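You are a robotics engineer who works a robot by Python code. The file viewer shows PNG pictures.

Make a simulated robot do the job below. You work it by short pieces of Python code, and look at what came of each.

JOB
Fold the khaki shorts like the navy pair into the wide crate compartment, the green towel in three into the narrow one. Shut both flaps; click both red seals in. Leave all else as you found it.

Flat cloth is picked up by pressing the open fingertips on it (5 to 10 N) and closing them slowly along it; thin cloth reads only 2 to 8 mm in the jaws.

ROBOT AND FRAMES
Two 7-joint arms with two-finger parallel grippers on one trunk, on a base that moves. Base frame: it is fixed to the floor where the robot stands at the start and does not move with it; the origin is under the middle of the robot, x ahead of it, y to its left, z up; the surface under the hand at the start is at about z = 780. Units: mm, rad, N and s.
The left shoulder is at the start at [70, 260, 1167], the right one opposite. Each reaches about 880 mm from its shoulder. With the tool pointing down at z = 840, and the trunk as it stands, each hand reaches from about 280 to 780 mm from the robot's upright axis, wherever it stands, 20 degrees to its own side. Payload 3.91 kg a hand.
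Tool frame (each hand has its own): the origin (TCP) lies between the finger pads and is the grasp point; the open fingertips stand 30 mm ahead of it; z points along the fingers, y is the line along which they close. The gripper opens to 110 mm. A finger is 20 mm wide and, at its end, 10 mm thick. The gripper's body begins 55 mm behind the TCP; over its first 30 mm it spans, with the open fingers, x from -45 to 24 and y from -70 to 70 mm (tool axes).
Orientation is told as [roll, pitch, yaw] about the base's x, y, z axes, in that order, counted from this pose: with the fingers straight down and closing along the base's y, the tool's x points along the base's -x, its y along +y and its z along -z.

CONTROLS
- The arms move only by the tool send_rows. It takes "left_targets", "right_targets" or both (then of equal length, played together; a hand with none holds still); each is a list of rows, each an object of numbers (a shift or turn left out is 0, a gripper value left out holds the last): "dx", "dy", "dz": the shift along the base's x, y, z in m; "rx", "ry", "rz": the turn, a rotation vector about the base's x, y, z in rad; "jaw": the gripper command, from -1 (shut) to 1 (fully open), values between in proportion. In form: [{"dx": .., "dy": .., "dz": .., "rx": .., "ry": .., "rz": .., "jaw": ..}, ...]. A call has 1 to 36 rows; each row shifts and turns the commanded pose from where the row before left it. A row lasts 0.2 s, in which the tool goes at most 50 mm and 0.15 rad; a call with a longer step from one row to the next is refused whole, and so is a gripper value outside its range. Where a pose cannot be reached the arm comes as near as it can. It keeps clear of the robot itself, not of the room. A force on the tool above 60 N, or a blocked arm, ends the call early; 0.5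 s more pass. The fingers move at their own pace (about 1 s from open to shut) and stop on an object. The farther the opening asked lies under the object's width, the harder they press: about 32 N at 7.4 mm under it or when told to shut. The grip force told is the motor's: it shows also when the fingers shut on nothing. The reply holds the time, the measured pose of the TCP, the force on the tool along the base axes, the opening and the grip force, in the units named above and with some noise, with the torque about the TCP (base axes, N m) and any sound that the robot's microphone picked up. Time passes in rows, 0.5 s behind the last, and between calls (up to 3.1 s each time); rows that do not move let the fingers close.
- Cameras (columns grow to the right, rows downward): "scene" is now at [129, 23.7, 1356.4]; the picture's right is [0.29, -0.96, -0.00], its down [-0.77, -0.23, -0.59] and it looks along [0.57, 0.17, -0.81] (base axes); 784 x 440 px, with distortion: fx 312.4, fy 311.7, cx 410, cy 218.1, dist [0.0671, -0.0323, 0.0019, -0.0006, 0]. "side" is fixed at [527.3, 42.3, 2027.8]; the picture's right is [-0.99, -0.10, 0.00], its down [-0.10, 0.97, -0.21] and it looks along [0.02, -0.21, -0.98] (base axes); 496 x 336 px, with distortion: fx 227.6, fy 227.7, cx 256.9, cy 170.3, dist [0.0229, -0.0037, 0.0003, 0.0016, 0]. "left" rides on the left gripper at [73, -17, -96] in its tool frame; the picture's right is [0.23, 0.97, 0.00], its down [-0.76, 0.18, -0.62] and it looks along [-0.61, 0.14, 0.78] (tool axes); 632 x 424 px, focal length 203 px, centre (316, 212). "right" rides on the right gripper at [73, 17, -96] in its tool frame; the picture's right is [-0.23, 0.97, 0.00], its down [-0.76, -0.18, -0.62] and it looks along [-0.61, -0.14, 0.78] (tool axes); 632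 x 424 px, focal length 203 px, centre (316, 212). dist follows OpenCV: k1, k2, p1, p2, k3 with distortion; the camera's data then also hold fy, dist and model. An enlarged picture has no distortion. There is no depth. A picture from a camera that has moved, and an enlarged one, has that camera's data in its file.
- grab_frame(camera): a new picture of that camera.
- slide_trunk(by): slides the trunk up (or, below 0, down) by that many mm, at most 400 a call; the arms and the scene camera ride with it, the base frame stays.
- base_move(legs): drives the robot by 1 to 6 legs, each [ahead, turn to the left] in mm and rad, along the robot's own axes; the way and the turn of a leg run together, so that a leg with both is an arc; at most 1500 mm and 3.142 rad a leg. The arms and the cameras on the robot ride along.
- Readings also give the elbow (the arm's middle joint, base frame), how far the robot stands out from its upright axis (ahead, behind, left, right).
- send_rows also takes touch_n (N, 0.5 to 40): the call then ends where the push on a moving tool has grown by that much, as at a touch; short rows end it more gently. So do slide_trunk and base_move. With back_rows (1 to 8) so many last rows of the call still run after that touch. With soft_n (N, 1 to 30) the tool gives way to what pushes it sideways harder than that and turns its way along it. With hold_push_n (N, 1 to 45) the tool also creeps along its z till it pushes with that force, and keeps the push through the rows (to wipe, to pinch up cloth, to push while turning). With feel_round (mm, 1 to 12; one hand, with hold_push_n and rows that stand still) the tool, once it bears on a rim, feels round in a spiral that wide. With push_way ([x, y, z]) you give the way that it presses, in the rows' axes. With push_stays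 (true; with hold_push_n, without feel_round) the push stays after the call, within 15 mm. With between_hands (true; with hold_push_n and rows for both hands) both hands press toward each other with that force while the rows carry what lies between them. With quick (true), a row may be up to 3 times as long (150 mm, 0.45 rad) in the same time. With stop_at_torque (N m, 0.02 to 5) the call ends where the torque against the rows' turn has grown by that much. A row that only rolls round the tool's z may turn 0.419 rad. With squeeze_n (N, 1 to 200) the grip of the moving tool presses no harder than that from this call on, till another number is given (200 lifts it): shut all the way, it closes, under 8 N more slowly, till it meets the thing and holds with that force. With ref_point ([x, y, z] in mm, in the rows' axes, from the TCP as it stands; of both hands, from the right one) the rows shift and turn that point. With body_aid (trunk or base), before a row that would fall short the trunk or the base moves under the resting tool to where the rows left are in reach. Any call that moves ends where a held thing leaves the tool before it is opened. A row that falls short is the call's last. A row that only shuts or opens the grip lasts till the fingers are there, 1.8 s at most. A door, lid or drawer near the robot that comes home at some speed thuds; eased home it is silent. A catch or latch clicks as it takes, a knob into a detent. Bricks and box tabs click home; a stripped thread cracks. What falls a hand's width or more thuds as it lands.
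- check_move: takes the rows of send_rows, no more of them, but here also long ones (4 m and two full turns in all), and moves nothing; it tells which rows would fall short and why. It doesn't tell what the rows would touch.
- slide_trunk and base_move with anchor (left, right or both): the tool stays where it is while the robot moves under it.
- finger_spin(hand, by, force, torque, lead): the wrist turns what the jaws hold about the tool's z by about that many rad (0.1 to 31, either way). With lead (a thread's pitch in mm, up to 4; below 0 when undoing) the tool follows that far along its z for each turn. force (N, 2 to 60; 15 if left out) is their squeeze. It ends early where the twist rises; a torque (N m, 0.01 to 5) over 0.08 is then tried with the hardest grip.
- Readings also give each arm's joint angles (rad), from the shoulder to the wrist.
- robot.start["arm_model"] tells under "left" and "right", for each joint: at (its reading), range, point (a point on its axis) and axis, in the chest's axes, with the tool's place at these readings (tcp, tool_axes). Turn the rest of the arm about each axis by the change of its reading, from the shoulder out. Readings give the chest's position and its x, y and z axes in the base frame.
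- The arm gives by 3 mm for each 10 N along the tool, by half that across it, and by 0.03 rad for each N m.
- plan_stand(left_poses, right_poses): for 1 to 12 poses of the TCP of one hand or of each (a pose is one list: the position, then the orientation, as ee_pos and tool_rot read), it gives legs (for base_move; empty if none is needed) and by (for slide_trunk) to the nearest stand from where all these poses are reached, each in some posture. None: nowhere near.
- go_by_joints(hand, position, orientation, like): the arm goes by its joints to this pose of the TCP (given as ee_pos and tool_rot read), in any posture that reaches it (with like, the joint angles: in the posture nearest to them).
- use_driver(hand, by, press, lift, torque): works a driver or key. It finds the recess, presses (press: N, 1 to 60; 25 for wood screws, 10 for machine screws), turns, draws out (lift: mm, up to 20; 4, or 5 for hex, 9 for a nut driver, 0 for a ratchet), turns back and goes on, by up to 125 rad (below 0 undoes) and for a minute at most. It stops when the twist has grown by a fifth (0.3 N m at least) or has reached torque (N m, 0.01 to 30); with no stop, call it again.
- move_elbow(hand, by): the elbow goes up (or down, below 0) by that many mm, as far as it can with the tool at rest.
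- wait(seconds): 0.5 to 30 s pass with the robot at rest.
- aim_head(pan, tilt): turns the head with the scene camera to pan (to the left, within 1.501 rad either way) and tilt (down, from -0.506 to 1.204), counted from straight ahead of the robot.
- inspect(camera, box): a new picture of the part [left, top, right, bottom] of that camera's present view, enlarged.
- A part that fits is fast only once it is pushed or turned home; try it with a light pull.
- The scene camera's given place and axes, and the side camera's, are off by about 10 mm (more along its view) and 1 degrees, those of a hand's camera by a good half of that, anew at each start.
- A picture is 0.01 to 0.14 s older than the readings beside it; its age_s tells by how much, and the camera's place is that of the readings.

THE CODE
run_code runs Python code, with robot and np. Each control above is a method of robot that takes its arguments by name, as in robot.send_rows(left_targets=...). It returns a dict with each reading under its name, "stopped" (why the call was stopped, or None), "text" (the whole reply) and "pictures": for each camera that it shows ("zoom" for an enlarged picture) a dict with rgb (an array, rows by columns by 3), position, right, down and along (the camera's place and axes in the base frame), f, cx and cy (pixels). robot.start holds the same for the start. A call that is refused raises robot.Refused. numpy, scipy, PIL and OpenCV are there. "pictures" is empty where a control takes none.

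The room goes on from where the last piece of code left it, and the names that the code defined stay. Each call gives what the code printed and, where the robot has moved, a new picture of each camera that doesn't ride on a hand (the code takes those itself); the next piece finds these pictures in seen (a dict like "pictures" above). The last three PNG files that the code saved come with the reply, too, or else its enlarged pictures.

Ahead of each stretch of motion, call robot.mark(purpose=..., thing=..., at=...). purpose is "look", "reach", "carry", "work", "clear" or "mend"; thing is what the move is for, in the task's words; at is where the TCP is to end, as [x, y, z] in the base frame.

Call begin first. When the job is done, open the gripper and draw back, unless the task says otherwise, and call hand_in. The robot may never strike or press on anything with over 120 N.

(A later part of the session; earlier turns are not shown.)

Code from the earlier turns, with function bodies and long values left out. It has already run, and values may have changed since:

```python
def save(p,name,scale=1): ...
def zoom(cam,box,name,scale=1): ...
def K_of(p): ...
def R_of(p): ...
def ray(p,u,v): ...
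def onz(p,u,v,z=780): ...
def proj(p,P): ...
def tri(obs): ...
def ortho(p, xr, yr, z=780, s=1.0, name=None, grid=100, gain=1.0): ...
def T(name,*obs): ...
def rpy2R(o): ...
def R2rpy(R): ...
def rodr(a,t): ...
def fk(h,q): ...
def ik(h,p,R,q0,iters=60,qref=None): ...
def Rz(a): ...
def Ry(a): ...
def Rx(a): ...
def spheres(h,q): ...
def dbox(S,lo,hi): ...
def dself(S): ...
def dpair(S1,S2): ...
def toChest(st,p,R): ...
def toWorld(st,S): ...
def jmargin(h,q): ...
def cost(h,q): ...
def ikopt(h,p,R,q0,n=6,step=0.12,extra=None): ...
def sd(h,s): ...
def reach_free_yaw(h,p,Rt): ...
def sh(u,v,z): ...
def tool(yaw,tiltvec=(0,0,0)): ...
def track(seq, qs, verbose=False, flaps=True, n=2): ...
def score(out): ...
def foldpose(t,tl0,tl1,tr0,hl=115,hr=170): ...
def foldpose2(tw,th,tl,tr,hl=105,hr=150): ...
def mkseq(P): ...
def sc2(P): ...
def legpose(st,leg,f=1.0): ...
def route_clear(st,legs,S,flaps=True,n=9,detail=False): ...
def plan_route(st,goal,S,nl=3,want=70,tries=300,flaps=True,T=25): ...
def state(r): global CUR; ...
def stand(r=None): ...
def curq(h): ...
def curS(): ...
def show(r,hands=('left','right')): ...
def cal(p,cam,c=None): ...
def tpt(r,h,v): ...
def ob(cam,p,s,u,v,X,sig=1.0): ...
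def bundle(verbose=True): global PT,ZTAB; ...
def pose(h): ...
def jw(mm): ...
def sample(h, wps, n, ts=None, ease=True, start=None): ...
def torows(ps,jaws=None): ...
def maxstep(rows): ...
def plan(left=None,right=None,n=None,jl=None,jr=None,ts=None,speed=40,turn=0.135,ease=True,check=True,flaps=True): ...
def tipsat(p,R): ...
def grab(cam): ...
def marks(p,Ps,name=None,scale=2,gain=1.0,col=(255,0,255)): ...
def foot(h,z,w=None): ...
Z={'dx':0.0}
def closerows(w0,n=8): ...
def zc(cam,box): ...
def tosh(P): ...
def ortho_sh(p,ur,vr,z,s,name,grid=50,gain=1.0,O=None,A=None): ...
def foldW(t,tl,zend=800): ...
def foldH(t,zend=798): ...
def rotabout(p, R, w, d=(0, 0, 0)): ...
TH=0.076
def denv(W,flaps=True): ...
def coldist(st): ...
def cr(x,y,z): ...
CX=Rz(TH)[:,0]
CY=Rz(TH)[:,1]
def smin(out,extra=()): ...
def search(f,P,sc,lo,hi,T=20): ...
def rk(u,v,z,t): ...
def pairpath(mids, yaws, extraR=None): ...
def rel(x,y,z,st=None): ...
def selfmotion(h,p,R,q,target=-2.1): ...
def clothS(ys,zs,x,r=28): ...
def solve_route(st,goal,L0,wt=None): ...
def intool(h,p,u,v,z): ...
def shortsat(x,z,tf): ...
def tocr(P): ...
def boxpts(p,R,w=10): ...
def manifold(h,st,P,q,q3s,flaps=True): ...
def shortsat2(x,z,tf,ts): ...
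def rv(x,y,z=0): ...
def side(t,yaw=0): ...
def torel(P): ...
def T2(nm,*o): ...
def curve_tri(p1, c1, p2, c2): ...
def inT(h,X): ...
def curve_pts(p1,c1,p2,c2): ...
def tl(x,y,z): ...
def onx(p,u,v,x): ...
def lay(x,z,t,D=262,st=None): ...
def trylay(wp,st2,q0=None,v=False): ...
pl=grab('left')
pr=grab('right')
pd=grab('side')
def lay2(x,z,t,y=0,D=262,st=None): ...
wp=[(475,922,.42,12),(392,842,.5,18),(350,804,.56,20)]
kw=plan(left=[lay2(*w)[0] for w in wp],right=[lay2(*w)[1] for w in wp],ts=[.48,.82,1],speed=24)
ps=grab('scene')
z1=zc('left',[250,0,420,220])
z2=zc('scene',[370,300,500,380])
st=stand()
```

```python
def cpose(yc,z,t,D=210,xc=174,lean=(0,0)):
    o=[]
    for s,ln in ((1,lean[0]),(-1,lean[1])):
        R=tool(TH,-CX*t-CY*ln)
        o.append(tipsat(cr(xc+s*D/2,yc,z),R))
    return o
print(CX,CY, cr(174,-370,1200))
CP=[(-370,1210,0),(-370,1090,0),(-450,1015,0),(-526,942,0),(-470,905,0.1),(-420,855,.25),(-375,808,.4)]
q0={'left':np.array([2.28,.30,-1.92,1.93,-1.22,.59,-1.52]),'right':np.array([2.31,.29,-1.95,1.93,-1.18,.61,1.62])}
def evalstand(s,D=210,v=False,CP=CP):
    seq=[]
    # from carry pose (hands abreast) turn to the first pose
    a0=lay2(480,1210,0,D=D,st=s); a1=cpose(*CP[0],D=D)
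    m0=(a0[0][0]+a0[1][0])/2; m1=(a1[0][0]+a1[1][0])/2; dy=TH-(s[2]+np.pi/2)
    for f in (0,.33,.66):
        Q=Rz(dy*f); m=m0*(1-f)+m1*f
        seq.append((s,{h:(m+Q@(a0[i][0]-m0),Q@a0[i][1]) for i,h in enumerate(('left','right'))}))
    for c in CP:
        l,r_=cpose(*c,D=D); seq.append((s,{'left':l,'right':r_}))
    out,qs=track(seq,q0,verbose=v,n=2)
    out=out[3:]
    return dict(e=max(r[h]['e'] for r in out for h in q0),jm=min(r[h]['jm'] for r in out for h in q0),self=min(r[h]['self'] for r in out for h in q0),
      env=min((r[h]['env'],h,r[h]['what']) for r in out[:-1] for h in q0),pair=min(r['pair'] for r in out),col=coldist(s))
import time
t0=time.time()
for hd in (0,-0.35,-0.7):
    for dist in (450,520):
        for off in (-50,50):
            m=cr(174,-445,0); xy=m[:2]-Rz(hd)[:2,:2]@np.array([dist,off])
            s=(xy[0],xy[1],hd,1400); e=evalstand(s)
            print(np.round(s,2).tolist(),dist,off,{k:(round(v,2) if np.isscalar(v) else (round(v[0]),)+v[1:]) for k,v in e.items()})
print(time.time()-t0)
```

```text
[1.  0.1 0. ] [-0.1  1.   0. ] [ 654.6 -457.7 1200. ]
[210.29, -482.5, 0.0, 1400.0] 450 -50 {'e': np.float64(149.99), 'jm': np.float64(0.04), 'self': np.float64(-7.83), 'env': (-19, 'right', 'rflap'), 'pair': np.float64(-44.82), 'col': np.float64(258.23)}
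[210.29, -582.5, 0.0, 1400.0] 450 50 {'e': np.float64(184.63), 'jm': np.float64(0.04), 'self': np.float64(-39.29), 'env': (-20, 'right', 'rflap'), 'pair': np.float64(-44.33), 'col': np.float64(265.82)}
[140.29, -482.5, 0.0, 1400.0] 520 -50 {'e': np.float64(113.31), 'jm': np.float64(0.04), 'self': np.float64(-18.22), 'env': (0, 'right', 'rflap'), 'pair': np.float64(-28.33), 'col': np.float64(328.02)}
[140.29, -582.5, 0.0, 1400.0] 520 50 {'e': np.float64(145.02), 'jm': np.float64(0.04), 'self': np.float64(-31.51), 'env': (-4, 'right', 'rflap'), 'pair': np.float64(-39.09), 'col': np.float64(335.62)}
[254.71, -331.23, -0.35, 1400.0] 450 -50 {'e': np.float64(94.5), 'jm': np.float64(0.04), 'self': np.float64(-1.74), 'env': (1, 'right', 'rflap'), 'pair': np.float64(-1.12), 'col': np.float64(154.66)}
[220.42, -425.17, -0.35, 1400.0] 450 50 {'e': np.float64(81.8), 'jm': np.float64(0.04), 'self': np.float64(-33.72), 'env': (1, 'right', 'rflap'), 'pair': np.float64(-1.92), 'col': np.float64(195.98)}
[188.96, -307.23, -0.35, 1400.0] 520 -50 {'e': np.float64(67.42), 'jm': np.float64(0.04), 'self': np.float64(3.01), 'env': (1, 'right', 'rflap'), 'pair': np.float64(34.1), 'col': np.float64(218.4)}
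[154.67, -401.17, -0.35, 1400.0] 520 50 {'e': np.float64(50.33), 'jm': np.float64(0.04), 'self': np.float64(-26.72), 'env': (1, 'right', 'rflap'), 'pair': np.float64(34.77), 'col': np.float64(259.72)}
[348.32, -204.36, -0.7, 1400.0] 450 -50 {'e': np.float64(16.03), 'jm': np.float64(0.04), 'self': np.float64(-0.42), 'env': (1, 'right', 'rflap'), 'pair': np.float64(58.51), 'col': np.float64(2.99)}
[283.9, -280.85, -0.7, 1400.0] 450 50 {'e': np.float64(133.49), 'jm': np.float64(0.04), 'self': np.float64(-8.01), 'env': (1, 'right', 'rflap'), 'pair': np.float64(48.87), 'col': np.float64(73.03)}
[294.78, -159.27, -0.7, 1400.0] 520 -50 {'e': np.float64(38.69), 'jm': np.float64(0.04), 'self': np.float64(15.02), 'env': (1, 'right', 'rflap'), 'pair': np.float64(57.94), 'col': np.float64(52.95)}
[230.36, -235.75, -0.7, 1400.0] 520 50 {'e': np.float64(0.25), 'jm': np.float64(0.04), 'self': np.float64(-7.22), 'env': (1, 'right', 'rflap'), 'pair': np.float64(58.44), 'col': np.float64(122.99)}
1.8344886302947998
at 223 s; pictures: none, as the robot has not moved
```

```python
CP=[(-370,1210,0.15),(-370,1090,0.2),(-450,1015,0.25),(-526,942,0.3),(-470,905,0.3),(-420,855,.35),(-375,808,.4)]
res=[]
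t0=time.time()
for hd in (-0.6,-0.75,-0.9,-1.05):
    for dist in (480,540,600,660):
        for off in (-50,0,50,100,150,200):
            m=cr(174,-445,0); xy=m[:2]-Rz(hd)[:2,:2]@np.array([dist,off])
            s=(xy[0],xy[1],hd,1400)
            if coldist(s)<25: continue
            e=evalstand(s,CP=CP)
            sc=min(e['self'],e['env'][0],e['pair'],40)-e['e']*3+min(e['jm'],0.25)*80
            res.append((sc,s,dist,off,e))
res.sort(key=lambda a:-a[0])
for sc,s,dist,off,e in res[:14]:
    print(round(sc),np.round(s,2).tolist(),dist,off,{k:(round(float(v),2) if np.isscalar(v) else (round(v[0]),)+v[1:]) for k,v in e.items()})
print(time.time()-t0)
```

```text
37 [299.26, -127.83, -0.75, 1400.0] 540 -50 {'e': 0.25, 'jm': 0.17, 'self': 24.3, 'env': (33, 'right', 'rflap'), 'pair': 58.51, 'col': 39.42}
25 [287.32, -62.51, -0.9, 1400.0] 600 0 {'e': 0.29, 'jm': 0.04, 'self': 22.66, 'env': (33, 'right', 'rflap'), 'pair': 58.47, 'col': 27.09}
20 [265.17, -164.42, -0.75, 1400.0] 540 0 {'e': 0.33, 'jm': 0.13, 'self': 10.95, 'env': (33, 'right', 'rflap'), 'pair': 58.45, 'col': 76.18}
20 [248.15, -93.59, -0.9, 1400.0] 600 50 {'e': 0.33, 'jm': 0.17, 'self': 8.03, 'env': (33, 'right', 'rflap'), 'pair': 58.53, 'col': 68.51}
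19 [242.84, -186.33, -0.6, 1400.0] 540 -50 {'e': 0.26, 'jm': 0.05, 'self': 15.96, 'env': (33, 'right', 'rflap'), 'pair': 58.47, 'col': 120.46}
18 [285.45, -140.59, -0.9, 1400.0] 540 50 {'e': 0.26, 'jm': 0.16, 'self': 6.67, 'env': (33, 'right', 'rflap'), 'pair': 58.5, 'col': 34.89}
5 [214.6, -227.6, -0.6, 1400.0] 540 0 {'e': 0.13, 'jm': 0.04, 'self': 2.45, 'env': (33, 'right', 'rflap'), 'pair': 58.51, 'col': 151.74}
2 [231.09, -201.0, -0.75, 1400.0] 540 50 {'e': 0.28, 'jm': 0.08, 'self': -3.08, 'env': (33, 'right', 'rflap'), 'pair': 58.47, 'col': 112.94}
-1 [187.19, -160.11, -0.75, 1400.0] 600 50 {'e': 0.35, 'jm': 0.04, 'self': -3.17, 'env': (33, 'right', 'rflap'), 'pair': 58.4, 'col': 153.61}
-2 [208.99, -124.67, -0.9, 1400.0] 600 100 {'e': 0.23, 'jm': 0.07, 'self': -7.48, 'env': (33, 'right', 'rflap'), 'pair': 58.46, 'col': 109.92}
-3 [246.28, -171.67, -0.9, 1400.0] 540 100 {'e': 0.25, 'jm': 0.07, 'self': -8.26, 'env': (33, 'right', 'rflap'), 'pair': 58.49, 'col': 76.3}
-9 [261.48, -138.73, -1.05, 1400.0] 540 150 {'e': 0.25, 'jm': 0.05, 'self': -12.66, 'env': (33, 'right', 'rflap'), 'pair': 58.5, 'col': 40.88}
-9 [231.63, -86.69, -1.05, 1400.0] 600 150 {'e': 0.33, 'jm': 0.05, 'self': -11.8, 'env': (33, 'left', 'rflap'), 'pair': 58.45, 'col': 66.7}
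-12 [186.37, -268.86, -0.6, 1400.0] 540 50 {'e': 0.28, 'jm': 0.04, 'self': -14.41, 'env': (33, 'right', 'rflap'), 'pair': 58.44, 'col': 183.02}
9.414778709411621
at 223 s; pictures: none, as the robot has not moved
```

```python
res=[]
for hd in (-0.55,-0.65,-0.75,-0.85):
    for dist in (540,580,620):
        for off in (-150,-100,-50):
            m=cr(174,-445,0); xy=m[:2]-Rz(hd)[:2,:2]@np.array([dist,off])
            s=(xy[0],xy[1],hd,1400)
            if coldist(s)<25: continue
            e=evalstand(s,CP=CP)
            sc=min(e['self'],e['env'][0],e['pair'],40)-e['e']*3+min(e['jm'],0.25)*80
            res.append((sc,s,dist,off,e))
res.sort(key=lambda a:-a[0])
for sc,s,dist,off,e in res[:10]:
    print(round(sc),np.round(s,2).tolist(),dist,off,{k:(round(float(v),2) if np.isscalar(v) else (round(v[0]),)+v[1:]) for k,v in e.items()})
evalstand(res[0][1],v=True,CP=CP)
```

```text
37 [299.26, -127.83, -0.75, 1400.0] 540 -50 {'e': 0.25, 'jm': 0.17, 'self': 24.3, 'env': (33, 'right', 'rflap'), 'pair': 58.51, 'col': 39.42}
25 [260.66, -165.9, -0.65, 1400.0] 540 -50 {'e': 0.25, 'jm': 0.09, 'self': 18.65, 'env': (33, 'right', 'rflap'), 'pair': 58.48, 'col': 94.26}
13 [226.06, -207.63, -0.55, 1400.0] 540 -50 {'e': 1.46, 'jm': 0.04, 'self': 13.85, 'env': (33, 'right', 'rflap'), 'pair': 57.66, 'col': 145.74}
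-17 [269.99, -100.57, -0.75, 1400.0] 580 -50 {'e': 10.4, 'jm': 0.04, 'self': 10.87, 'env': (33, 'right', 'rflap'), 'pair': 55.36, 'col': 66.53}
-30 [290.92, -126.1, -0.65, 1400.0] 540 -100 {'e': 15.45, 'jm': 0.04, 'self': 13.46, 'env': (33, 'right', 'rflap'), 'pair': 57.8, 'col': 61.07}
-48 [228.82, -141.69, -0.65, 1400.0] 580 -50 {'e': 23.03, 'jm': 0.04, 'self': 17.99, 'env': (33, 'right', 'rflap'), 'pair': 55.65, 'col': 124.17}
-57 [252.19, -165.0, -0.55, 1400.0] 540 -100 {'e': 24.95, 'jm': 0.04, 'self': 14.4, 'env': (33, 'right', 'rflap'), 'pair': 57.71, 'col': 116.45}
-87 [304.07, -63.98, -0.75, 1400.0] 580 -100 {'e': 34.39, 'jm': 0.04, 'self': 13.18, 'env': (33, 'right', 'rflap'), 'pair': 58.28, 'col': 29.77}
-88 [191.96, -186.72, -0.55, 1400.0] 580 -50 {'e': 35.13, 'jm': 0.04, 'self': 14.65, 'env': (33, 'right', 'rflap'), 'pair': 58.0, 'col': 178.16}
-114 [288.66, -33.71, -0.85, 1400.0] 620 -50 {'e': 45.51, 'jm': 0.04, 'self': 19.65, 'env': (33, 'right', 'rflap'), 'pair': 51.76, 'col': 29.85}
l e0 j5 0.40 self57 lflap190 q[ 2.1  0.2 -2.1  1.9 -1.1  0.4 -1.5] | r e0 j5 0.44 self55 rflap204 q[ 2.2  0.2 -2.1  1.9 -1.   0.4  1.7] pair 59
l e0 j5 0.43 self54 lflap190 q[ 2.1  0.2 -2.1  1.8 -1.   0.5 -1.8] | r e0 j5 0.42 self56 rflap219 q[ 2.2  0.2 -2.   2.  -1.   0.4  2. ] pair 59
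l e0 j5 0.38 self52 lflap190 q[ 2.1  0.2 -2.1  1.7 -1.1  0.5 -2.1] | r e0 j5 0.41 self55 rflap233 q[ 2.2  0.2 -2.   2.1 -1.1  0.4  2.3] pair 59
l e0 j5 0.41 self58 lflap190 q[ 2.1  0.2 -2.   1.7 -1.1  0.3 -2.4] | r e0 j7 0.24 self40 rflap265 q[ 2.2  0.1 -1.9  2.1 -1.1  0.3  2.8] pair 59
l e0 j3 0.46 self65 lflap190 q[ 1.8  0.2 -2.1  1.7 -0.9  0.1 -2.4] | r e0 j7 0.19 self42 crate211 q[ 1.9 -0.  -2.   2.1 -1.2 -0.   2.8] pair 59
l e0 j7 0.41 self53 rflap126 q[ 1.6  0.1 -2.1  1.3 -0.9  0.  -2.6] | r e0 j5 0.34 self54 rflap126 q[ 1.7  0.1 -2.2  1.9 -1.1 -0.2  2.5] pair 59
l e0 j2 0.19 self27 rflap33 q[ 1.4 -0.2 -2.3  0.7 -0.7  0.3 -2.7] | r e0 j5 0.33 self65 rflap33 q[ 1.5  0.2 -2.2  1.6 -1.1 -0.3  2.2] pair 59
l e0 j7 0.31 self42 crate55 q[ 1.4 -0.  -2.2  1.  -0.7  0.  -2.7] | r e0 j5 0.30 self55 crate55 q[ 1.4  0.1 -2.2  1.7 -1.2 -0.4  2.3] pair 59
l e0 j7 0.29 self52 crate35 q[ 1.3  0.1 -2.2  1.2 -0.5 -0.1 -2.7] | r e0 j5 0.22 self41 crate35 q[ 1.3 -0.  -2.2  1.5 -1.2 -0.5  2.4] pair 59
l e0 j7 0.21 self57 crate-22 q[ 1.2  0.2 -2.3  1.3 -0.4 -0.3 -2.8] | r e0 j5 0.17 self24 crate-22 q[ 1.1 -0.1 -2.1  1.4 -1.3 -0.7  2.4] pair 59
at 223 s; pictures: none, as the robot has not moved
```

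```python
wp=[(346,802,.5,20),(330,797,.33,20),(304,795,.2,20),(300,828,.12,20),(375,868,0,22,240),(470,850,0,23,216)]
n=26
jaws=[jw(26)]*16+[jw(40)]*2+[jw(54)]*8
kw=plan(left=[lay2(*w)[0] for w in wp],right=[lay2(*w)[1] for w in wp],ts=[.1,.24,.42,.55,.76,1],n=n,jl=jaws,jr=jaws)
```

```text
rows 26 step [25.42, 0.05]  | left err0 jm0.22 self57 table 56 | right err0 jm0.18 self45 table 54 pair 65
  check: every row is in reach
at 223 s; pictures: scene, side
```

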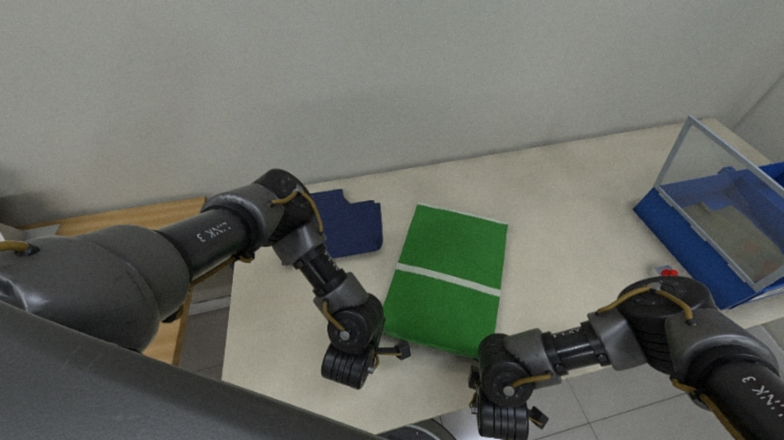

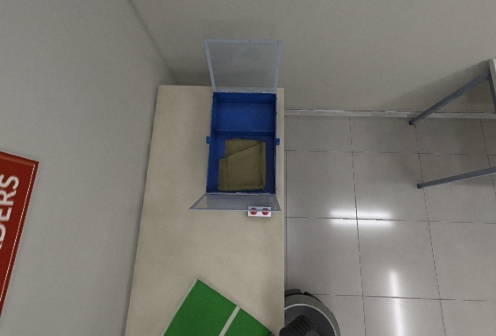

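```python
robot.mark(purpose='reach',thing='green towel: its first third line',at=[float(v) for v in lay2(*wp[-1])[1][0]])
r=show(robot.send_rows(**kw))
ps=grab('scene');pl=grab('left');pr=grab('right'); st=stand()
ortho_sh(ps,(250,900),(-250,300),784,1.3,'a.png',O=np.array(st[:2]),A=st[2]);
ortho_sh(pl,(250,900),(-250,300),784,1.3,'b.png',O=np.array(st[:2]),A=st[2]);
ortho_sh(pr,(250,900),(-250,300),784,1.3,'c.png',O=np.array(st[:2]),A=st[2]);
```

```text
t 228.7 stopped: None stand [147.7, 798.9, -0.453, 1399.7] odo [147.7, 797.6, -0.451]
  left [628.3, 710.4, 879.6] [0.002, -0.004, 1.119] F [-0.4, 0.6, 0.0] w 54.0 g 0.0 q [1.208, 0.257, -1.925, 1.445, -1.086, -0.293, -1.962]
  right [533.0, 515.8, 878.6] [-0.002, 0.007, 1.119] F [-0.9, -0.2, 0.0] w 53.6 g 0.1 q [1.22, 0.136, -1.963, 1.377, -1.079, -0.262, 1.243]
   left joints allow a turn about the tool's z of : [1.222, -5.236]
   right joints allow a turn about the tool's z of : [1.92, -4.538]
at 229 s; pictures: scene, side, a.png, b.png, c.png
```

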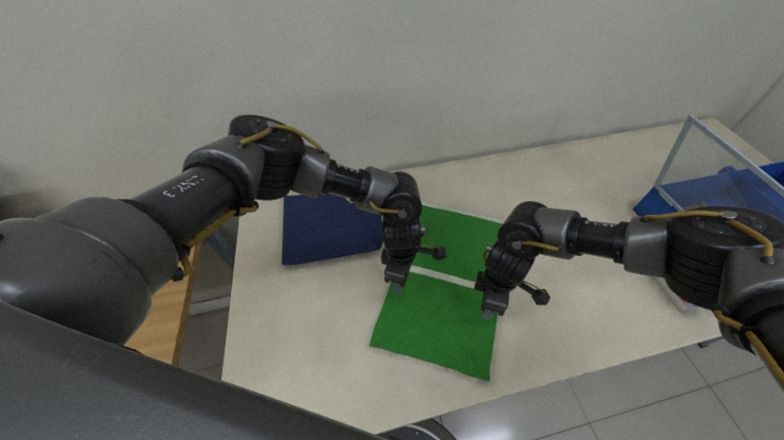

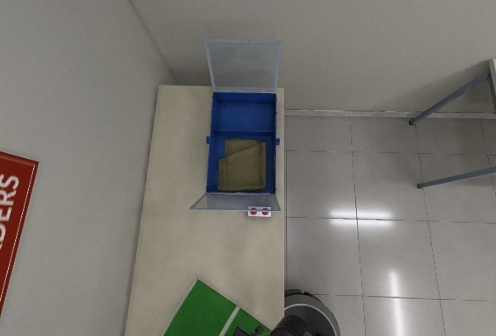

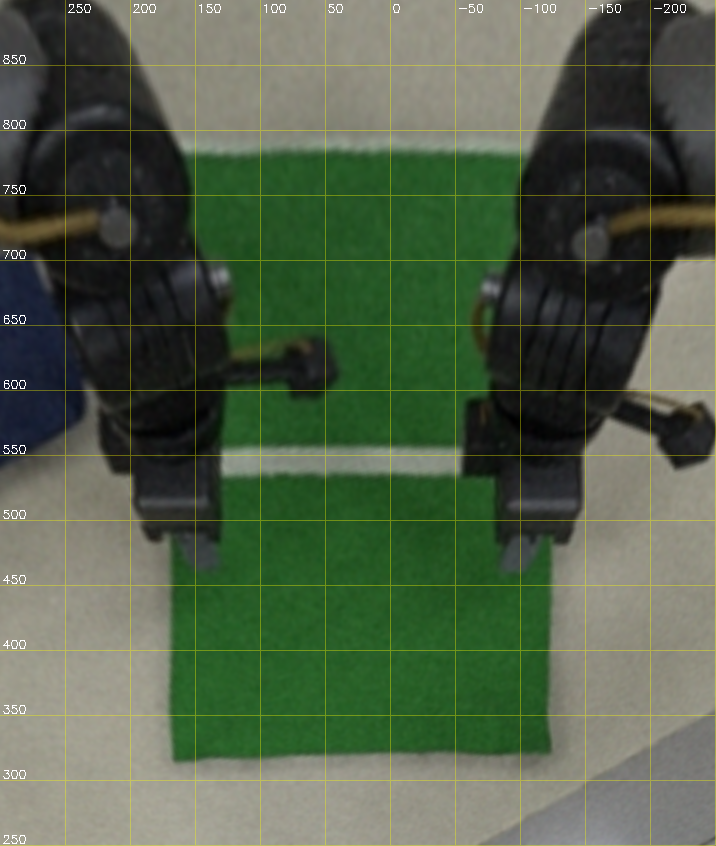

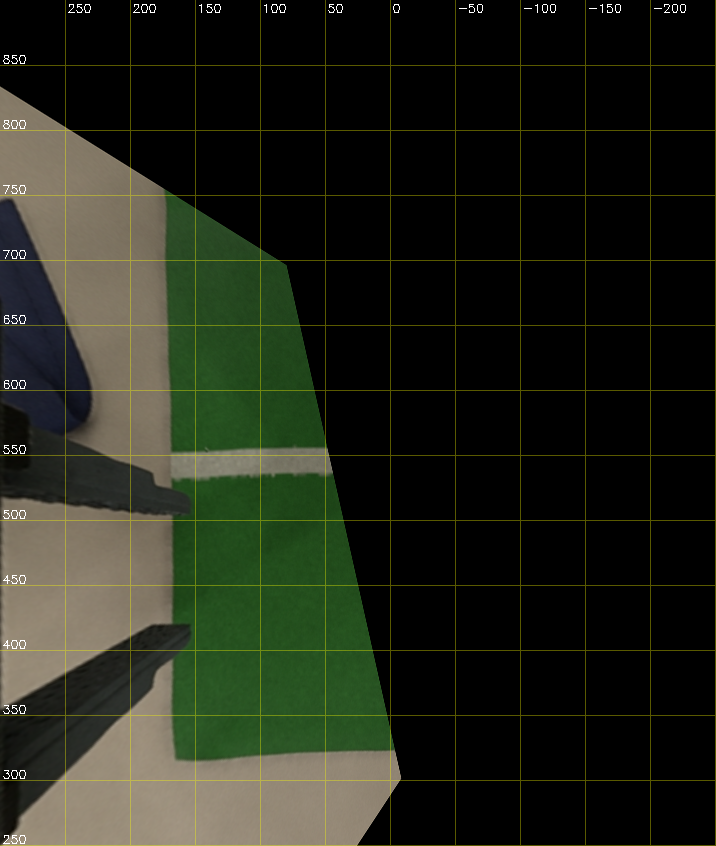

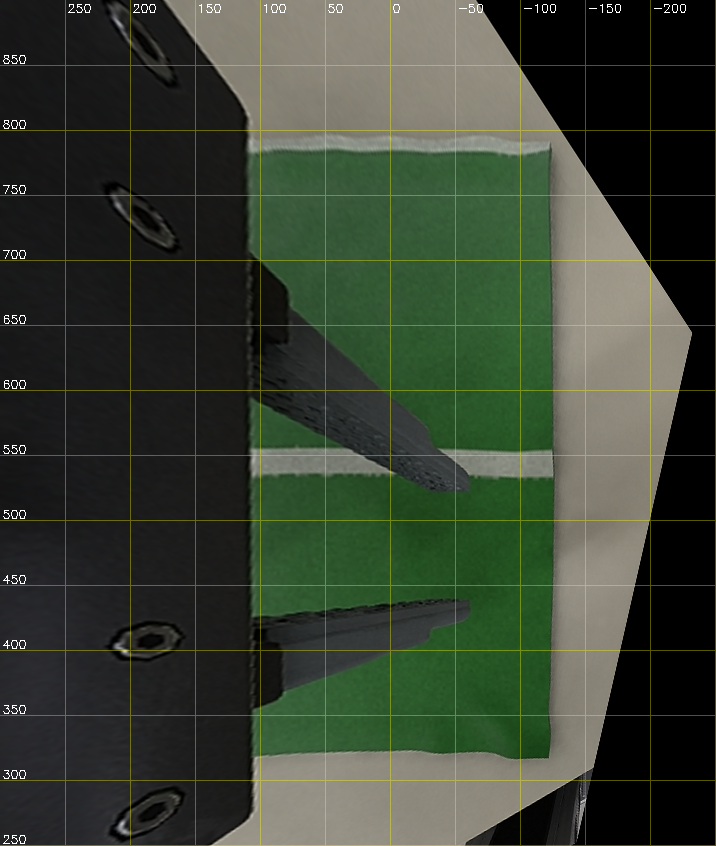

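```python
l,r_=lay2(470,788,0,22,216)
r_=(r_[0]+np.array([0,0,1.0]),r_[1])
robot.mark(purpose='reach',thing='green towel: pinch its first third line',at=[float(v) for v in r_[0]])
kw=plan(left=[l],right=[r_],n=5,check=False)
r=show(robot.send_rows(**kw))
rows=[dict(Z) for i in range(5)]+[{'jaw':jw(w)} for w in (48,42,36,30,24,18,12)]+[{'jaw':-1.0},dict(Z),dict(Z)]
r=show(robot.send_rows(left_targets=rows,right_targets=rows,hold_push_n=8))
marks(grab('left'),[],'b.png',scale=1.5,gain=1.3);marks(grab('right'),[],'c.png',scale=1.5)
marks(zc('scene',[340,190,560,400]),[],'a.png',scale=1.5)
```

```text
t 230.2 stopped: None stand [148.1, 799.0, -0.453, 1399.7] odo [147.7, 797.6, -0.451]
  left [626.9, 710.1, 817.9] [0.002, -0.004, 1.119] F [0.0, 0.4, 0.2] w 54.0 g 0.0 q [1.103, 0.201, -1.976, 1.244, -0.962, -0.283, -2.089]
  right [532.7, 516.0, 818.4] [0.002, -0.002, 1.119] F [-0.6, -0.1, -0.3] w 53.6 g 0.2 q [1.11, 0.093, -2.004, 1.173, -0.963, -0.248, 1.105]
   left joints allow a turn about the tool's z of : [1.222, -6.283]
   right joints allow a turn about the tool's z of : [4.538, -4.363]
t 234.2 stopped: None stand [145.8, 799.7, -0.453, 1399.7] odo [147.7, 797.6, -0.451]
  left [626.1, 710.1, 813.6] [-0.007, 0.004, 1.113] F [-1.5, 0.0, 8.8] w 7.8 g 23.7 q [1.094, 0.201, -1.979, 1.232, -0.941, -0.286, -2.108]
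  right [532.7, 517.0, 815.1] [-0.007, -0.005, 1.119] F [-1.0, 1.0, 7.5] w 7.8 g 18.3 q [1.101, 0.089, -2.004, 1.159, -0.951, -0.255, 1.093]
   left_mean force : [-0.16, 0.52, 6.92]
   right_mean force : [-1.16, -0.08, 7.29]
   left joints allow a turn about the tool's z of : [1.222, -6.283]
   right joints allow a turn about the tool's z of : [4.538, -4.363]
at 234 s; pictures: scene, side, b.png, c.png, a.png
```

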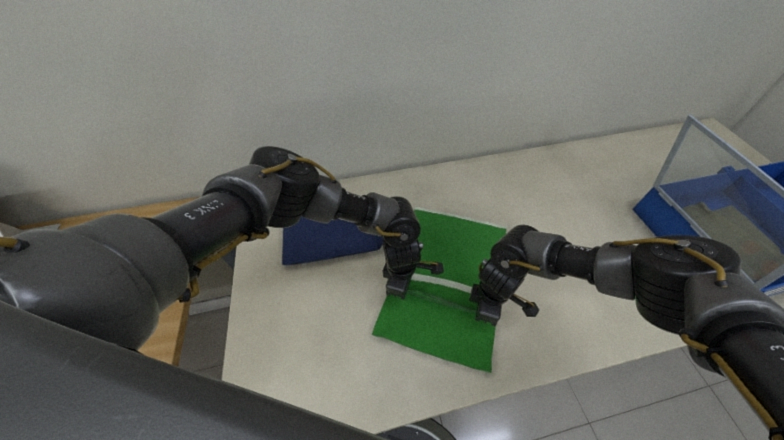

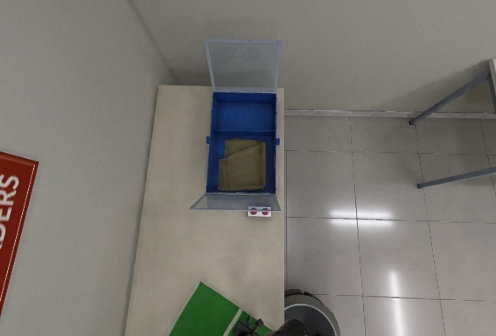

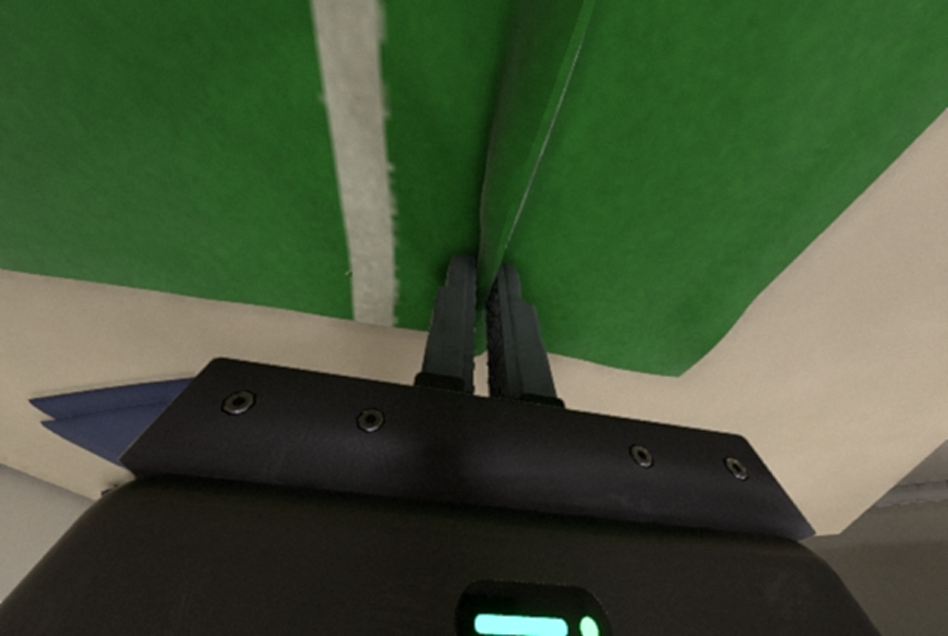

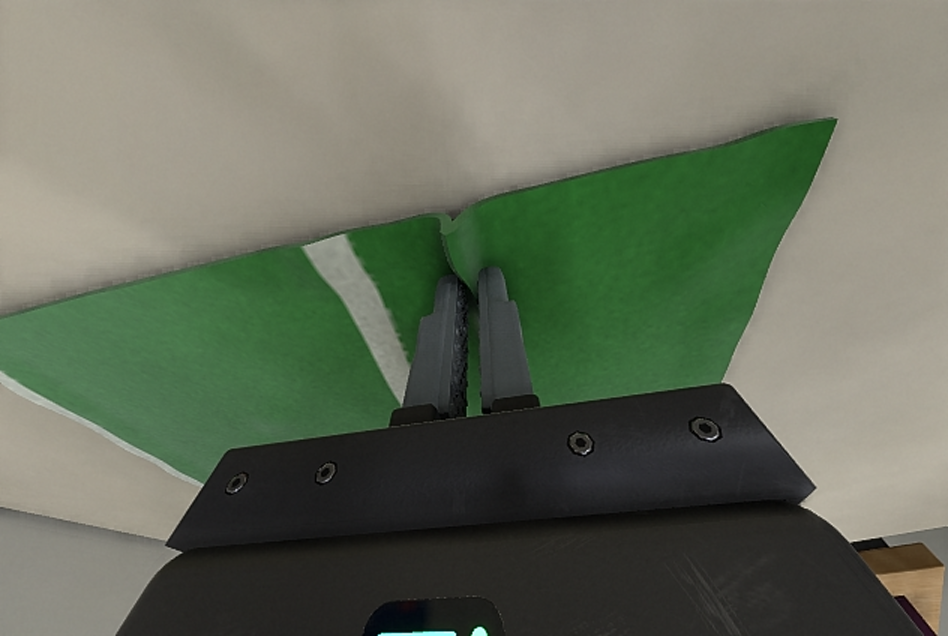

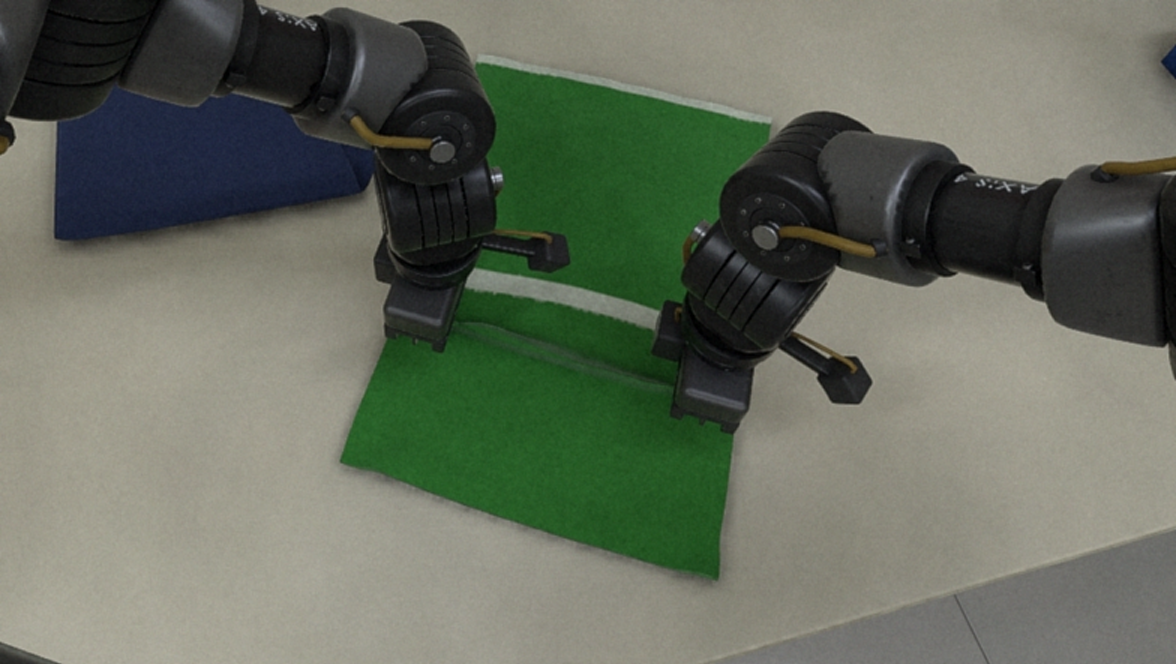

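```python
wp=[(472,850,0,22,216),(490,960,0,18,217),(485,1110,0,8,218),(440,1225,0,0,218)]
def lay3(x,z,t,y=0,D=218,st=None):
    st=st or stand(); Y=Rz(st[2])[:,1]; R=tool(st[2]+np.pi/2,-Y*t)
    return tipsat(rel(x,y+D/2,z,st),R),tipsat(rel(x,y-D/2,z,st),R)
kw=plan(left=[lay3(*w)[0] for w in wp],right=[lay3(*w)[1] for w in wp],ts=[.2,.44,.72,1],speed=30)
robot.mark(purpose='carry',thing='green towel',at=[float(v) for v in lay3(*wp[-1])[1][0]])
r=show(robot.send_rows(**kw))
marks(grab('left'),[],'b.png',scale=1.5,gain=1.3);marks(grab('right'),[],'c.png',scale=1.5)
marks(grab('scene'),[],'a.png',scale=2)
```

```text
rows 25 step [29.49, 0.0]  | left err0 jm0.40 self57 table 78 | right err0 jm0.41 self46 table 79 pair 64
  check: every row is in reach
t 239.5 stopped: None stand [147.1, 798.9, -0.453, 1400.8] odo [147.7, 797.6, -0.451]
  left [589.4, 705.4, 1251.3] [0.005, -0.003, 1.122] F [-1.7, -2.1, -0.4] w 5.2 g 31.5 q [2.096, 0.286, -1.873, 2.061, -1.204, 0.382, -1.368]
  right [493.1, 508.4, 1251.3] [0.005, 0.002, 1.119] F [0.3, 2.3, -0.5] w 4.4 g 32.1 q [2.08, 0.291, -1.848, 2.061, -1.23, 0.377, 1.766]
   left joints allow a turn about the tool's z of : [1.571, -4.363]
   right joints allow a turn about the tool's z of : [1.222, -4.712]
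at 241 s; pictures: scene, side, b.png, c.png, a.png
```

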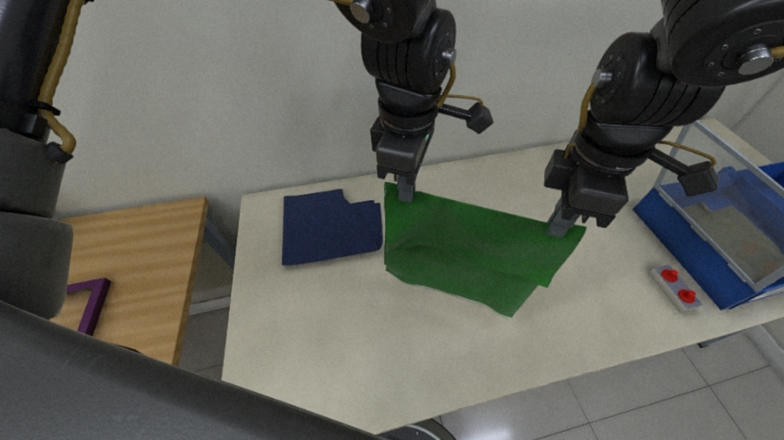

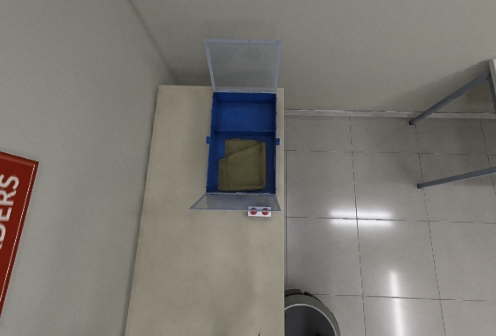

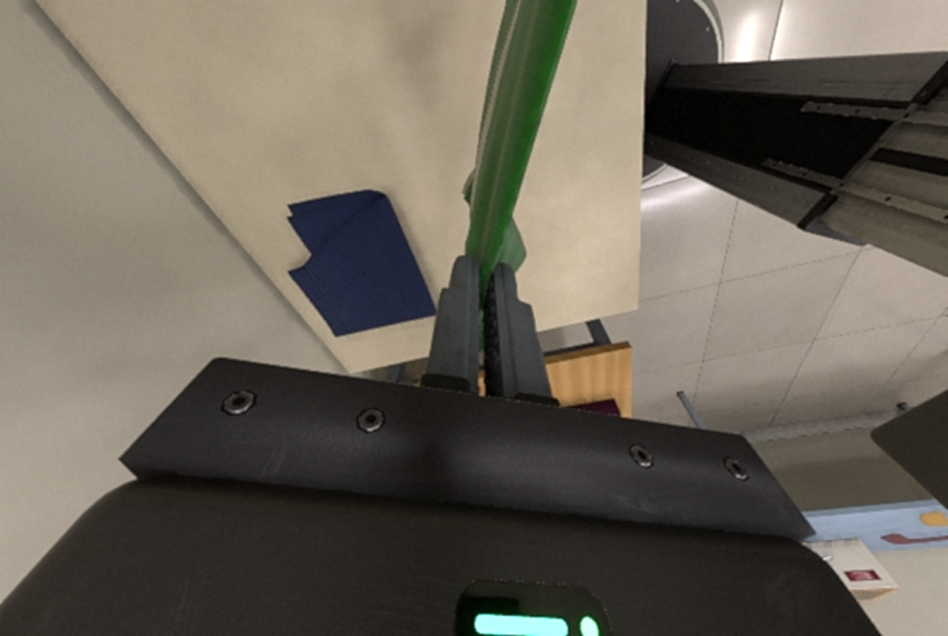

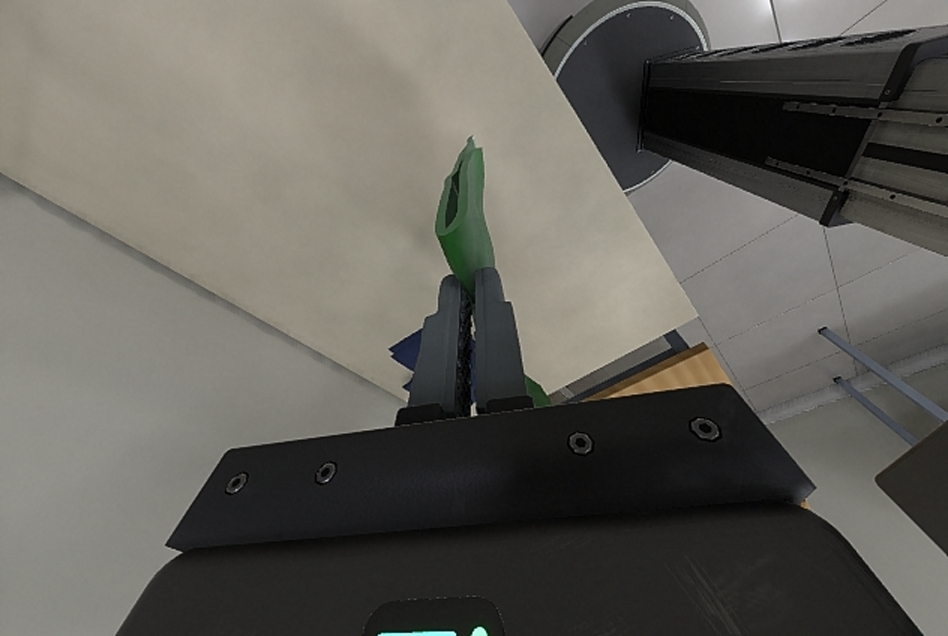

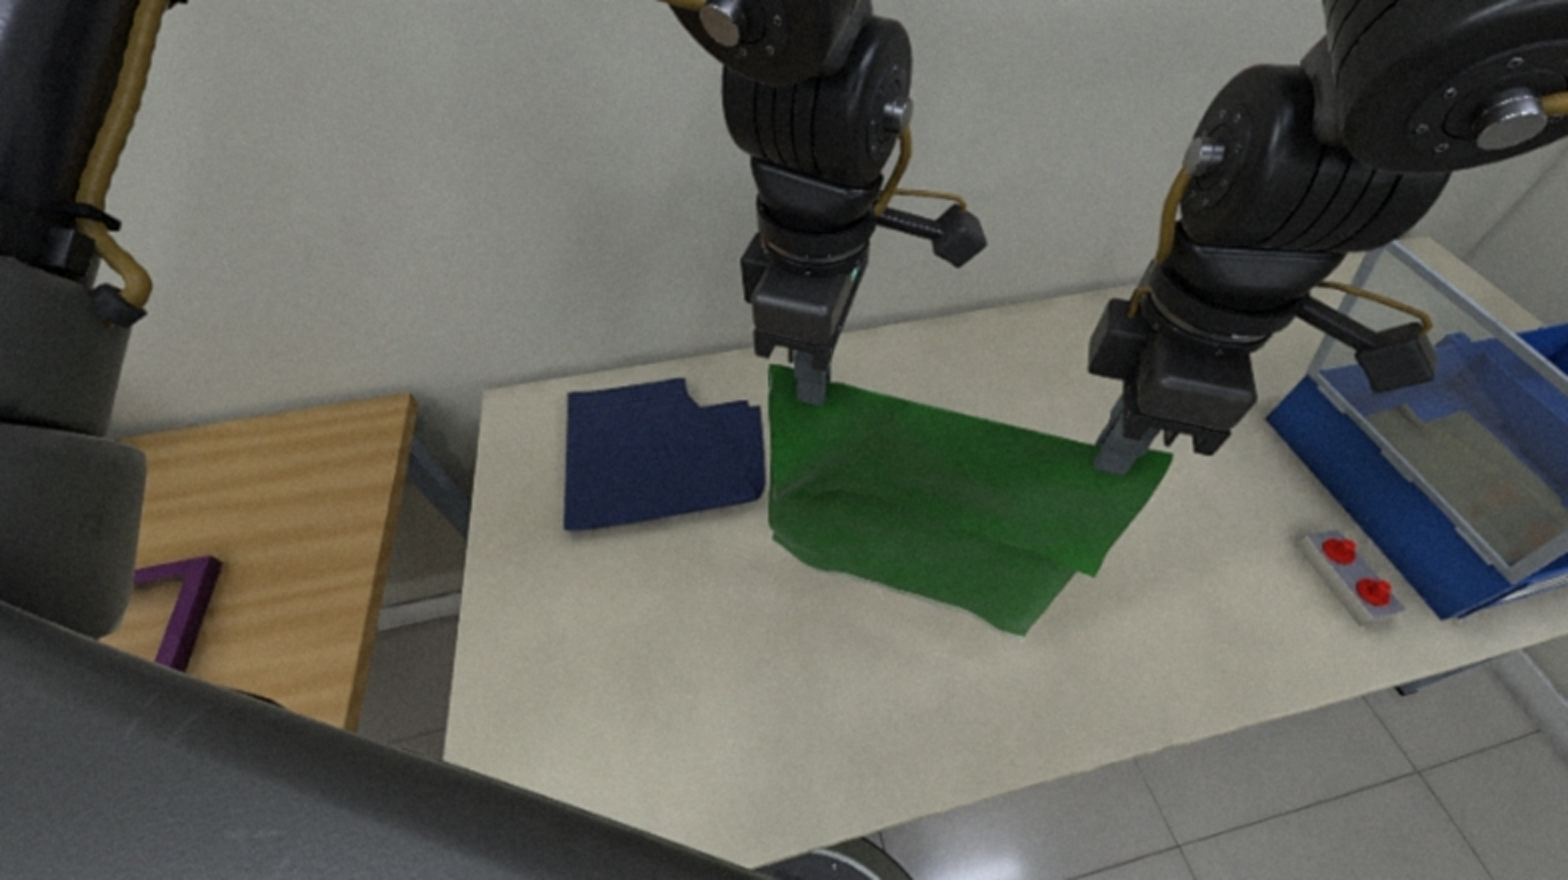

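```python
ps=grab('scene'); st=stand()
def onx(p,u,v,x):
    w=ray(p,u,v); o=np.array(p['position'],float); X=Rz(st[2])[:,0]; o_r=torel(o)
    return torel(o+w*(x-o_r[0])/(w@X))
for nm,(u,v),x in (('topL',(770,366),440),('topR',(1172,454),440),('topM',(970,415),440),('I R',(1094,575),432),('I M',(950,520),432),('O R',(1025,633),445),('O M',(900,588),445),('O L',(773,539),445)):
    print(nm,np.round(onx(ps,u/2-.25,v/2-.25,x)))
z1=zc('scene',[370,170,600,330]); marks(z1,[],'a.png',scale=1.6,gain=1.5)
print(torel(pose('left')[0]),torel(pose('right')[0]))
S=np.vstack([curS(),clothS(np.linspace(-125,125,6),np.linspace(925,1200,7),440,r=30)])
goal=(285,-140,-0.75)
print(evalstand(goal+(1400,),D=216,CP=CP))
Lg=plan_route(st,goal,S,nl=3,want=60,tries=400,T=40)
```

```text
topL [ 440.  145. 1238.]
topR [ 440. -142. 1240.]
topM [ 440.   -8. 1234.]
I R [ 432. -151. 1071.]
I M [ 432.  -19. 1099.]
O R [ 445. -140.  883.]
O M [445.   7. 907.]
O L [445. 159. 943.]
[ 438.6  109.5 1251.3] [ 438.2 -109.8 1251.3]
{'e': np.float64(0.24096592574989134), 'jm': np.float64(0.1732042354961707), 'self': np.float64(19.666543879881672), 'env': (np.float64(33.29421423589893), 'right', 'rflap'), 'pair': np.float64(64.43028479841718), 'col': np.float64(54.55545874815138)}
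1423 7 [[57.38, -0.95], [559.5, -0.35], [371.32, 1.01]]
1440 7 [[30.88, -1.05], [635.11, -0.11], [311.81, 0.87]]
1453 7 [[67.4, -1.04], [805.8, -0.0], [93.43, 0.74]]
1463 7 [[-5.71, -1.04], [761.54, -0.01], [208.31, 0.76]]
at 242 s; pictures: a.png
```

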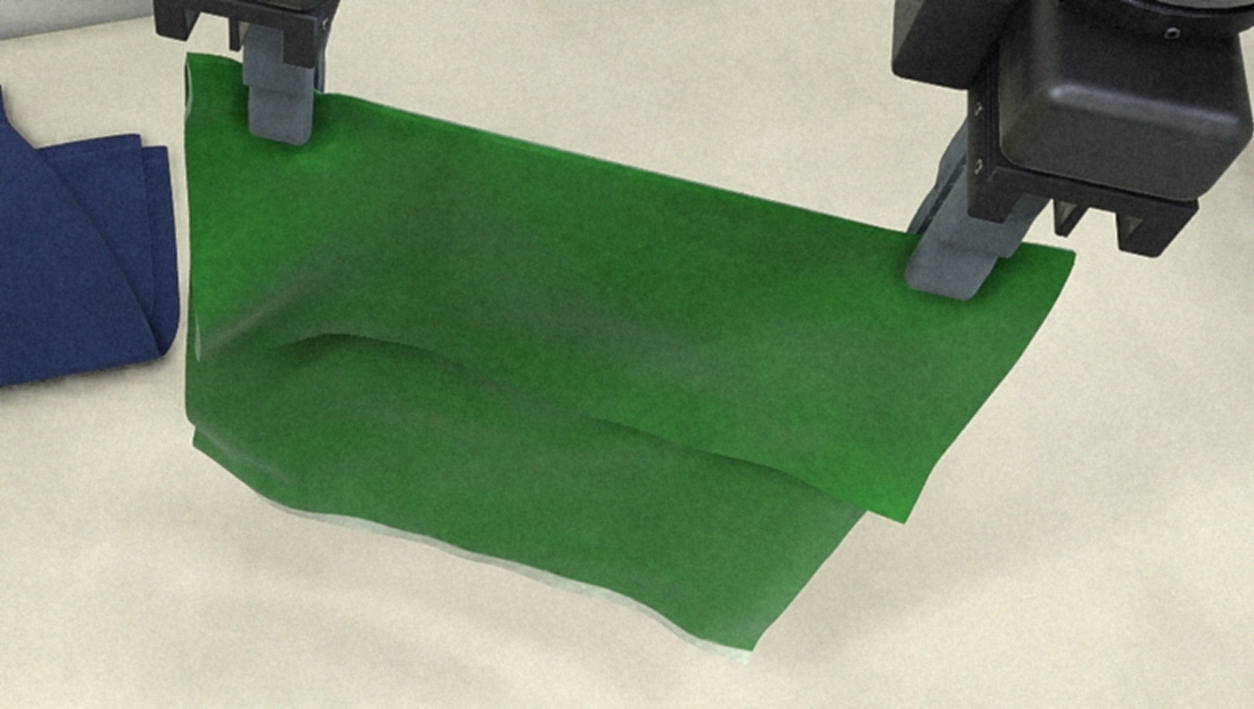

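```python
S=np.vstack([curS(),clothS(np.linspace(-125,125,6),np.linspace(985,1200,7),440,r=30)])
for Lg_ in ([[57.38,-0.95],[559.5,-0.35],[371.32,1.01]],[[30.88,-1.05],[635.11,-0.11],[311.81,0.87]],[[67.4,-1.04],[805.8,0],[93.43,0.74]]):
    d=route_clear(st,Lg_,S,detail=True); print([(round(a),b) for a,b,c in d])
goal=(280,-145,-0.75)
Lg=plan_route(st,goal,S,nl=3,want=60,tries=400,T=40)
d=route_clear(st,Lg,S,detail=True); print([(round(a),b,c[:3].tolist()) for a,b,c in d])
```

```text
[(54, 'legs'), (55, 'legs'), (57, 'legs'), (60, 'legs'), (64, 'legs'), (69, 'legs'), (61, 'col'), (50, 'col'), (42, 'col'), (38, 'col'), (28, 'col'), (22, 'col'), (18, 'col'), (18, 'col'), (21, 'col'), (28, 'col'), (66, 'col'), (101, 'col'), (99, 'crate'), (70, 'crate'), (67, 'crate'), (67, 'crate'), (67, 'crate'), (75, 'crate')]
[(53, 'legs'), (54, 'legs'), (55, 'legs'), (57, 'legs'), (59, 'legs'), (62, 'legs'), (65, 'legs'), (57, 'col'), (55, 'col'), (53, 'col'), (53, 'col'), (54, 'col'), (56, 'col'), (60, 'col'), (64, 'col'), (69, 'col'), (99, 'col'), (106, 'crate'), (76, 'crate'), (67, 'crate'), (68, 'crate'), (68, 'crate'), (67, 'crate'), (74, 'crate')]
[(54, 'legs'), (55, 'legs'), (58, 'legs'), (62, 'legs'), (67, 'legs'), (65, 'col'), (52, 'col'), (42, 'col'), (41, 'col'), (41, 'col'), (41, 'col'), (41, 'col'), (41, 'col'), (40, 'col'), (40, 'col'), (40, 'col'), (46, 'col'), (52, 'col'), (58, 'col'), (64, 'col'), (68, 'crate'), (68, 'crate'), (68, 'crate'), (72, 'crate')]
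1460 53 [[20.34, -1.08], [737.28, 0.01], [216.13, 0.77]]
1607 54 [[-203.77, -0.56], [412.01, -0.78], [748.05, 1.04]]
1689 55 [[-279.76, -0.4], [521.79, -0.88], [690.2, 0.98]]
1676 55 [[-211.08, -0.22], [283.85, -1.16], [875.92, 1.09]]
[(53, 'legs', [149.3, 797.64, -0.59]), (54, 'legs', [151.32, 796.09, -0.72]), (55, 'legs', [153.11, 794.29, -0.86]), (56, 'legs', [154.64, 792.26, -0.99]), (57, 'legs', [155.89, 790.04, -1.13]), (59, 'legs', [156.82, 787.68, -1.26]), (61, 'legs', [157.44, 785.22, -1.39]), (55, 'col', [157.71, 782.69, -1.53]), (59, 'col', [161.58, 690.61, -1.53]), (62, 'col', [165.53, 598.54, -1.53]), (65, 'col', [169.58, 506.47, -1.53]), (68, 'col', [173.71, 414.4, -1.53]), (71, 'col', [177.94, 322.34, -1.52]), (74, 'col', [182.25, 230.28, -1.52]), (77, 'col', [186.66, 138.22, -1.52]), (80, 'col', [191.15, 46.17, -1.52]), (91, 'col', [193.78, 19.3, -1.43]), (79, 'crate', [198.99, -7.2, -1.33]), (67, 'crate', [206.72, -33.08, -1.23]), (67, 'crate', [216.91, -58.09, -1.14]), (67, 'crate', [229.46, -82.0, -1.04]), (67, 'crate', [244.25, -104.6, -0.94]), (67, 'crate', [261.15, -125.66, -0.85]), (71, 'crate', [280.0, -145.0, -0.75])]
at 242 s; pictures: none, as the robot has not moved
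```

```python
g=goal+(1400,)
robot.mark(purpose='carry',thing='green towel to the narrow compartment',at=[float(v) for v in lay3(439,1221,0,st=g)[1][0]])
r=show(robot.base_move(legs=[[float(a),float(b)] for a,b in Lg]))
marks(grab('left'),[],'b.png',scale=1.5,gain=1.3);marks(grab('right'),[],'c.png',scale=1.5)
ps=grab('scene')
marks(ps,[cr(0,0,888.5),cr(347,0,888.5),cr(0,-551,888.5),cr(347,-551,888.5),cr(4,-349,866),cr(343,-349,866),holeN,holeF],'a.png',scale=2)
```

```text
t 251.3 stopped: None stand [299.7, -130.2, -0.723, 1400.8] odo [298.9, -126.9, -0.723]
  left [700.6, -338.0, 1250.7] [0.007, -0.003, 0.854] F [-1.0, -1.0, -0.8] w 4.8 g 32.0 q [2.098, 0.284, -1.871, 2.061, -1.208, 0.382, -1.367]
  right [555.8, -502.9, 1250.1] [0.005, 0.005, 0.845] F [0.6, 1.5, -0.3] w 4.4 g 32.0 q [2.079, 0.29, -1.848, 2.059, -1.234, 0.375, 1.768]
Traceback (most recent call last):
  File "code101", line 6, in <module>
    marks(ps,[cr(0,0,888.5),cr(347,0,888.5),cr(0,-551,888.5),cr(347,-551,888.5),cr(4,-349,866),cr(343,-349,866),holeN,holeF],'a.png',scale=2)
                                                                                                                ^^^^^
NameError: name 'holeN' is not defined
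at 253 s; pictures: scene, side, b.png, c.png
```

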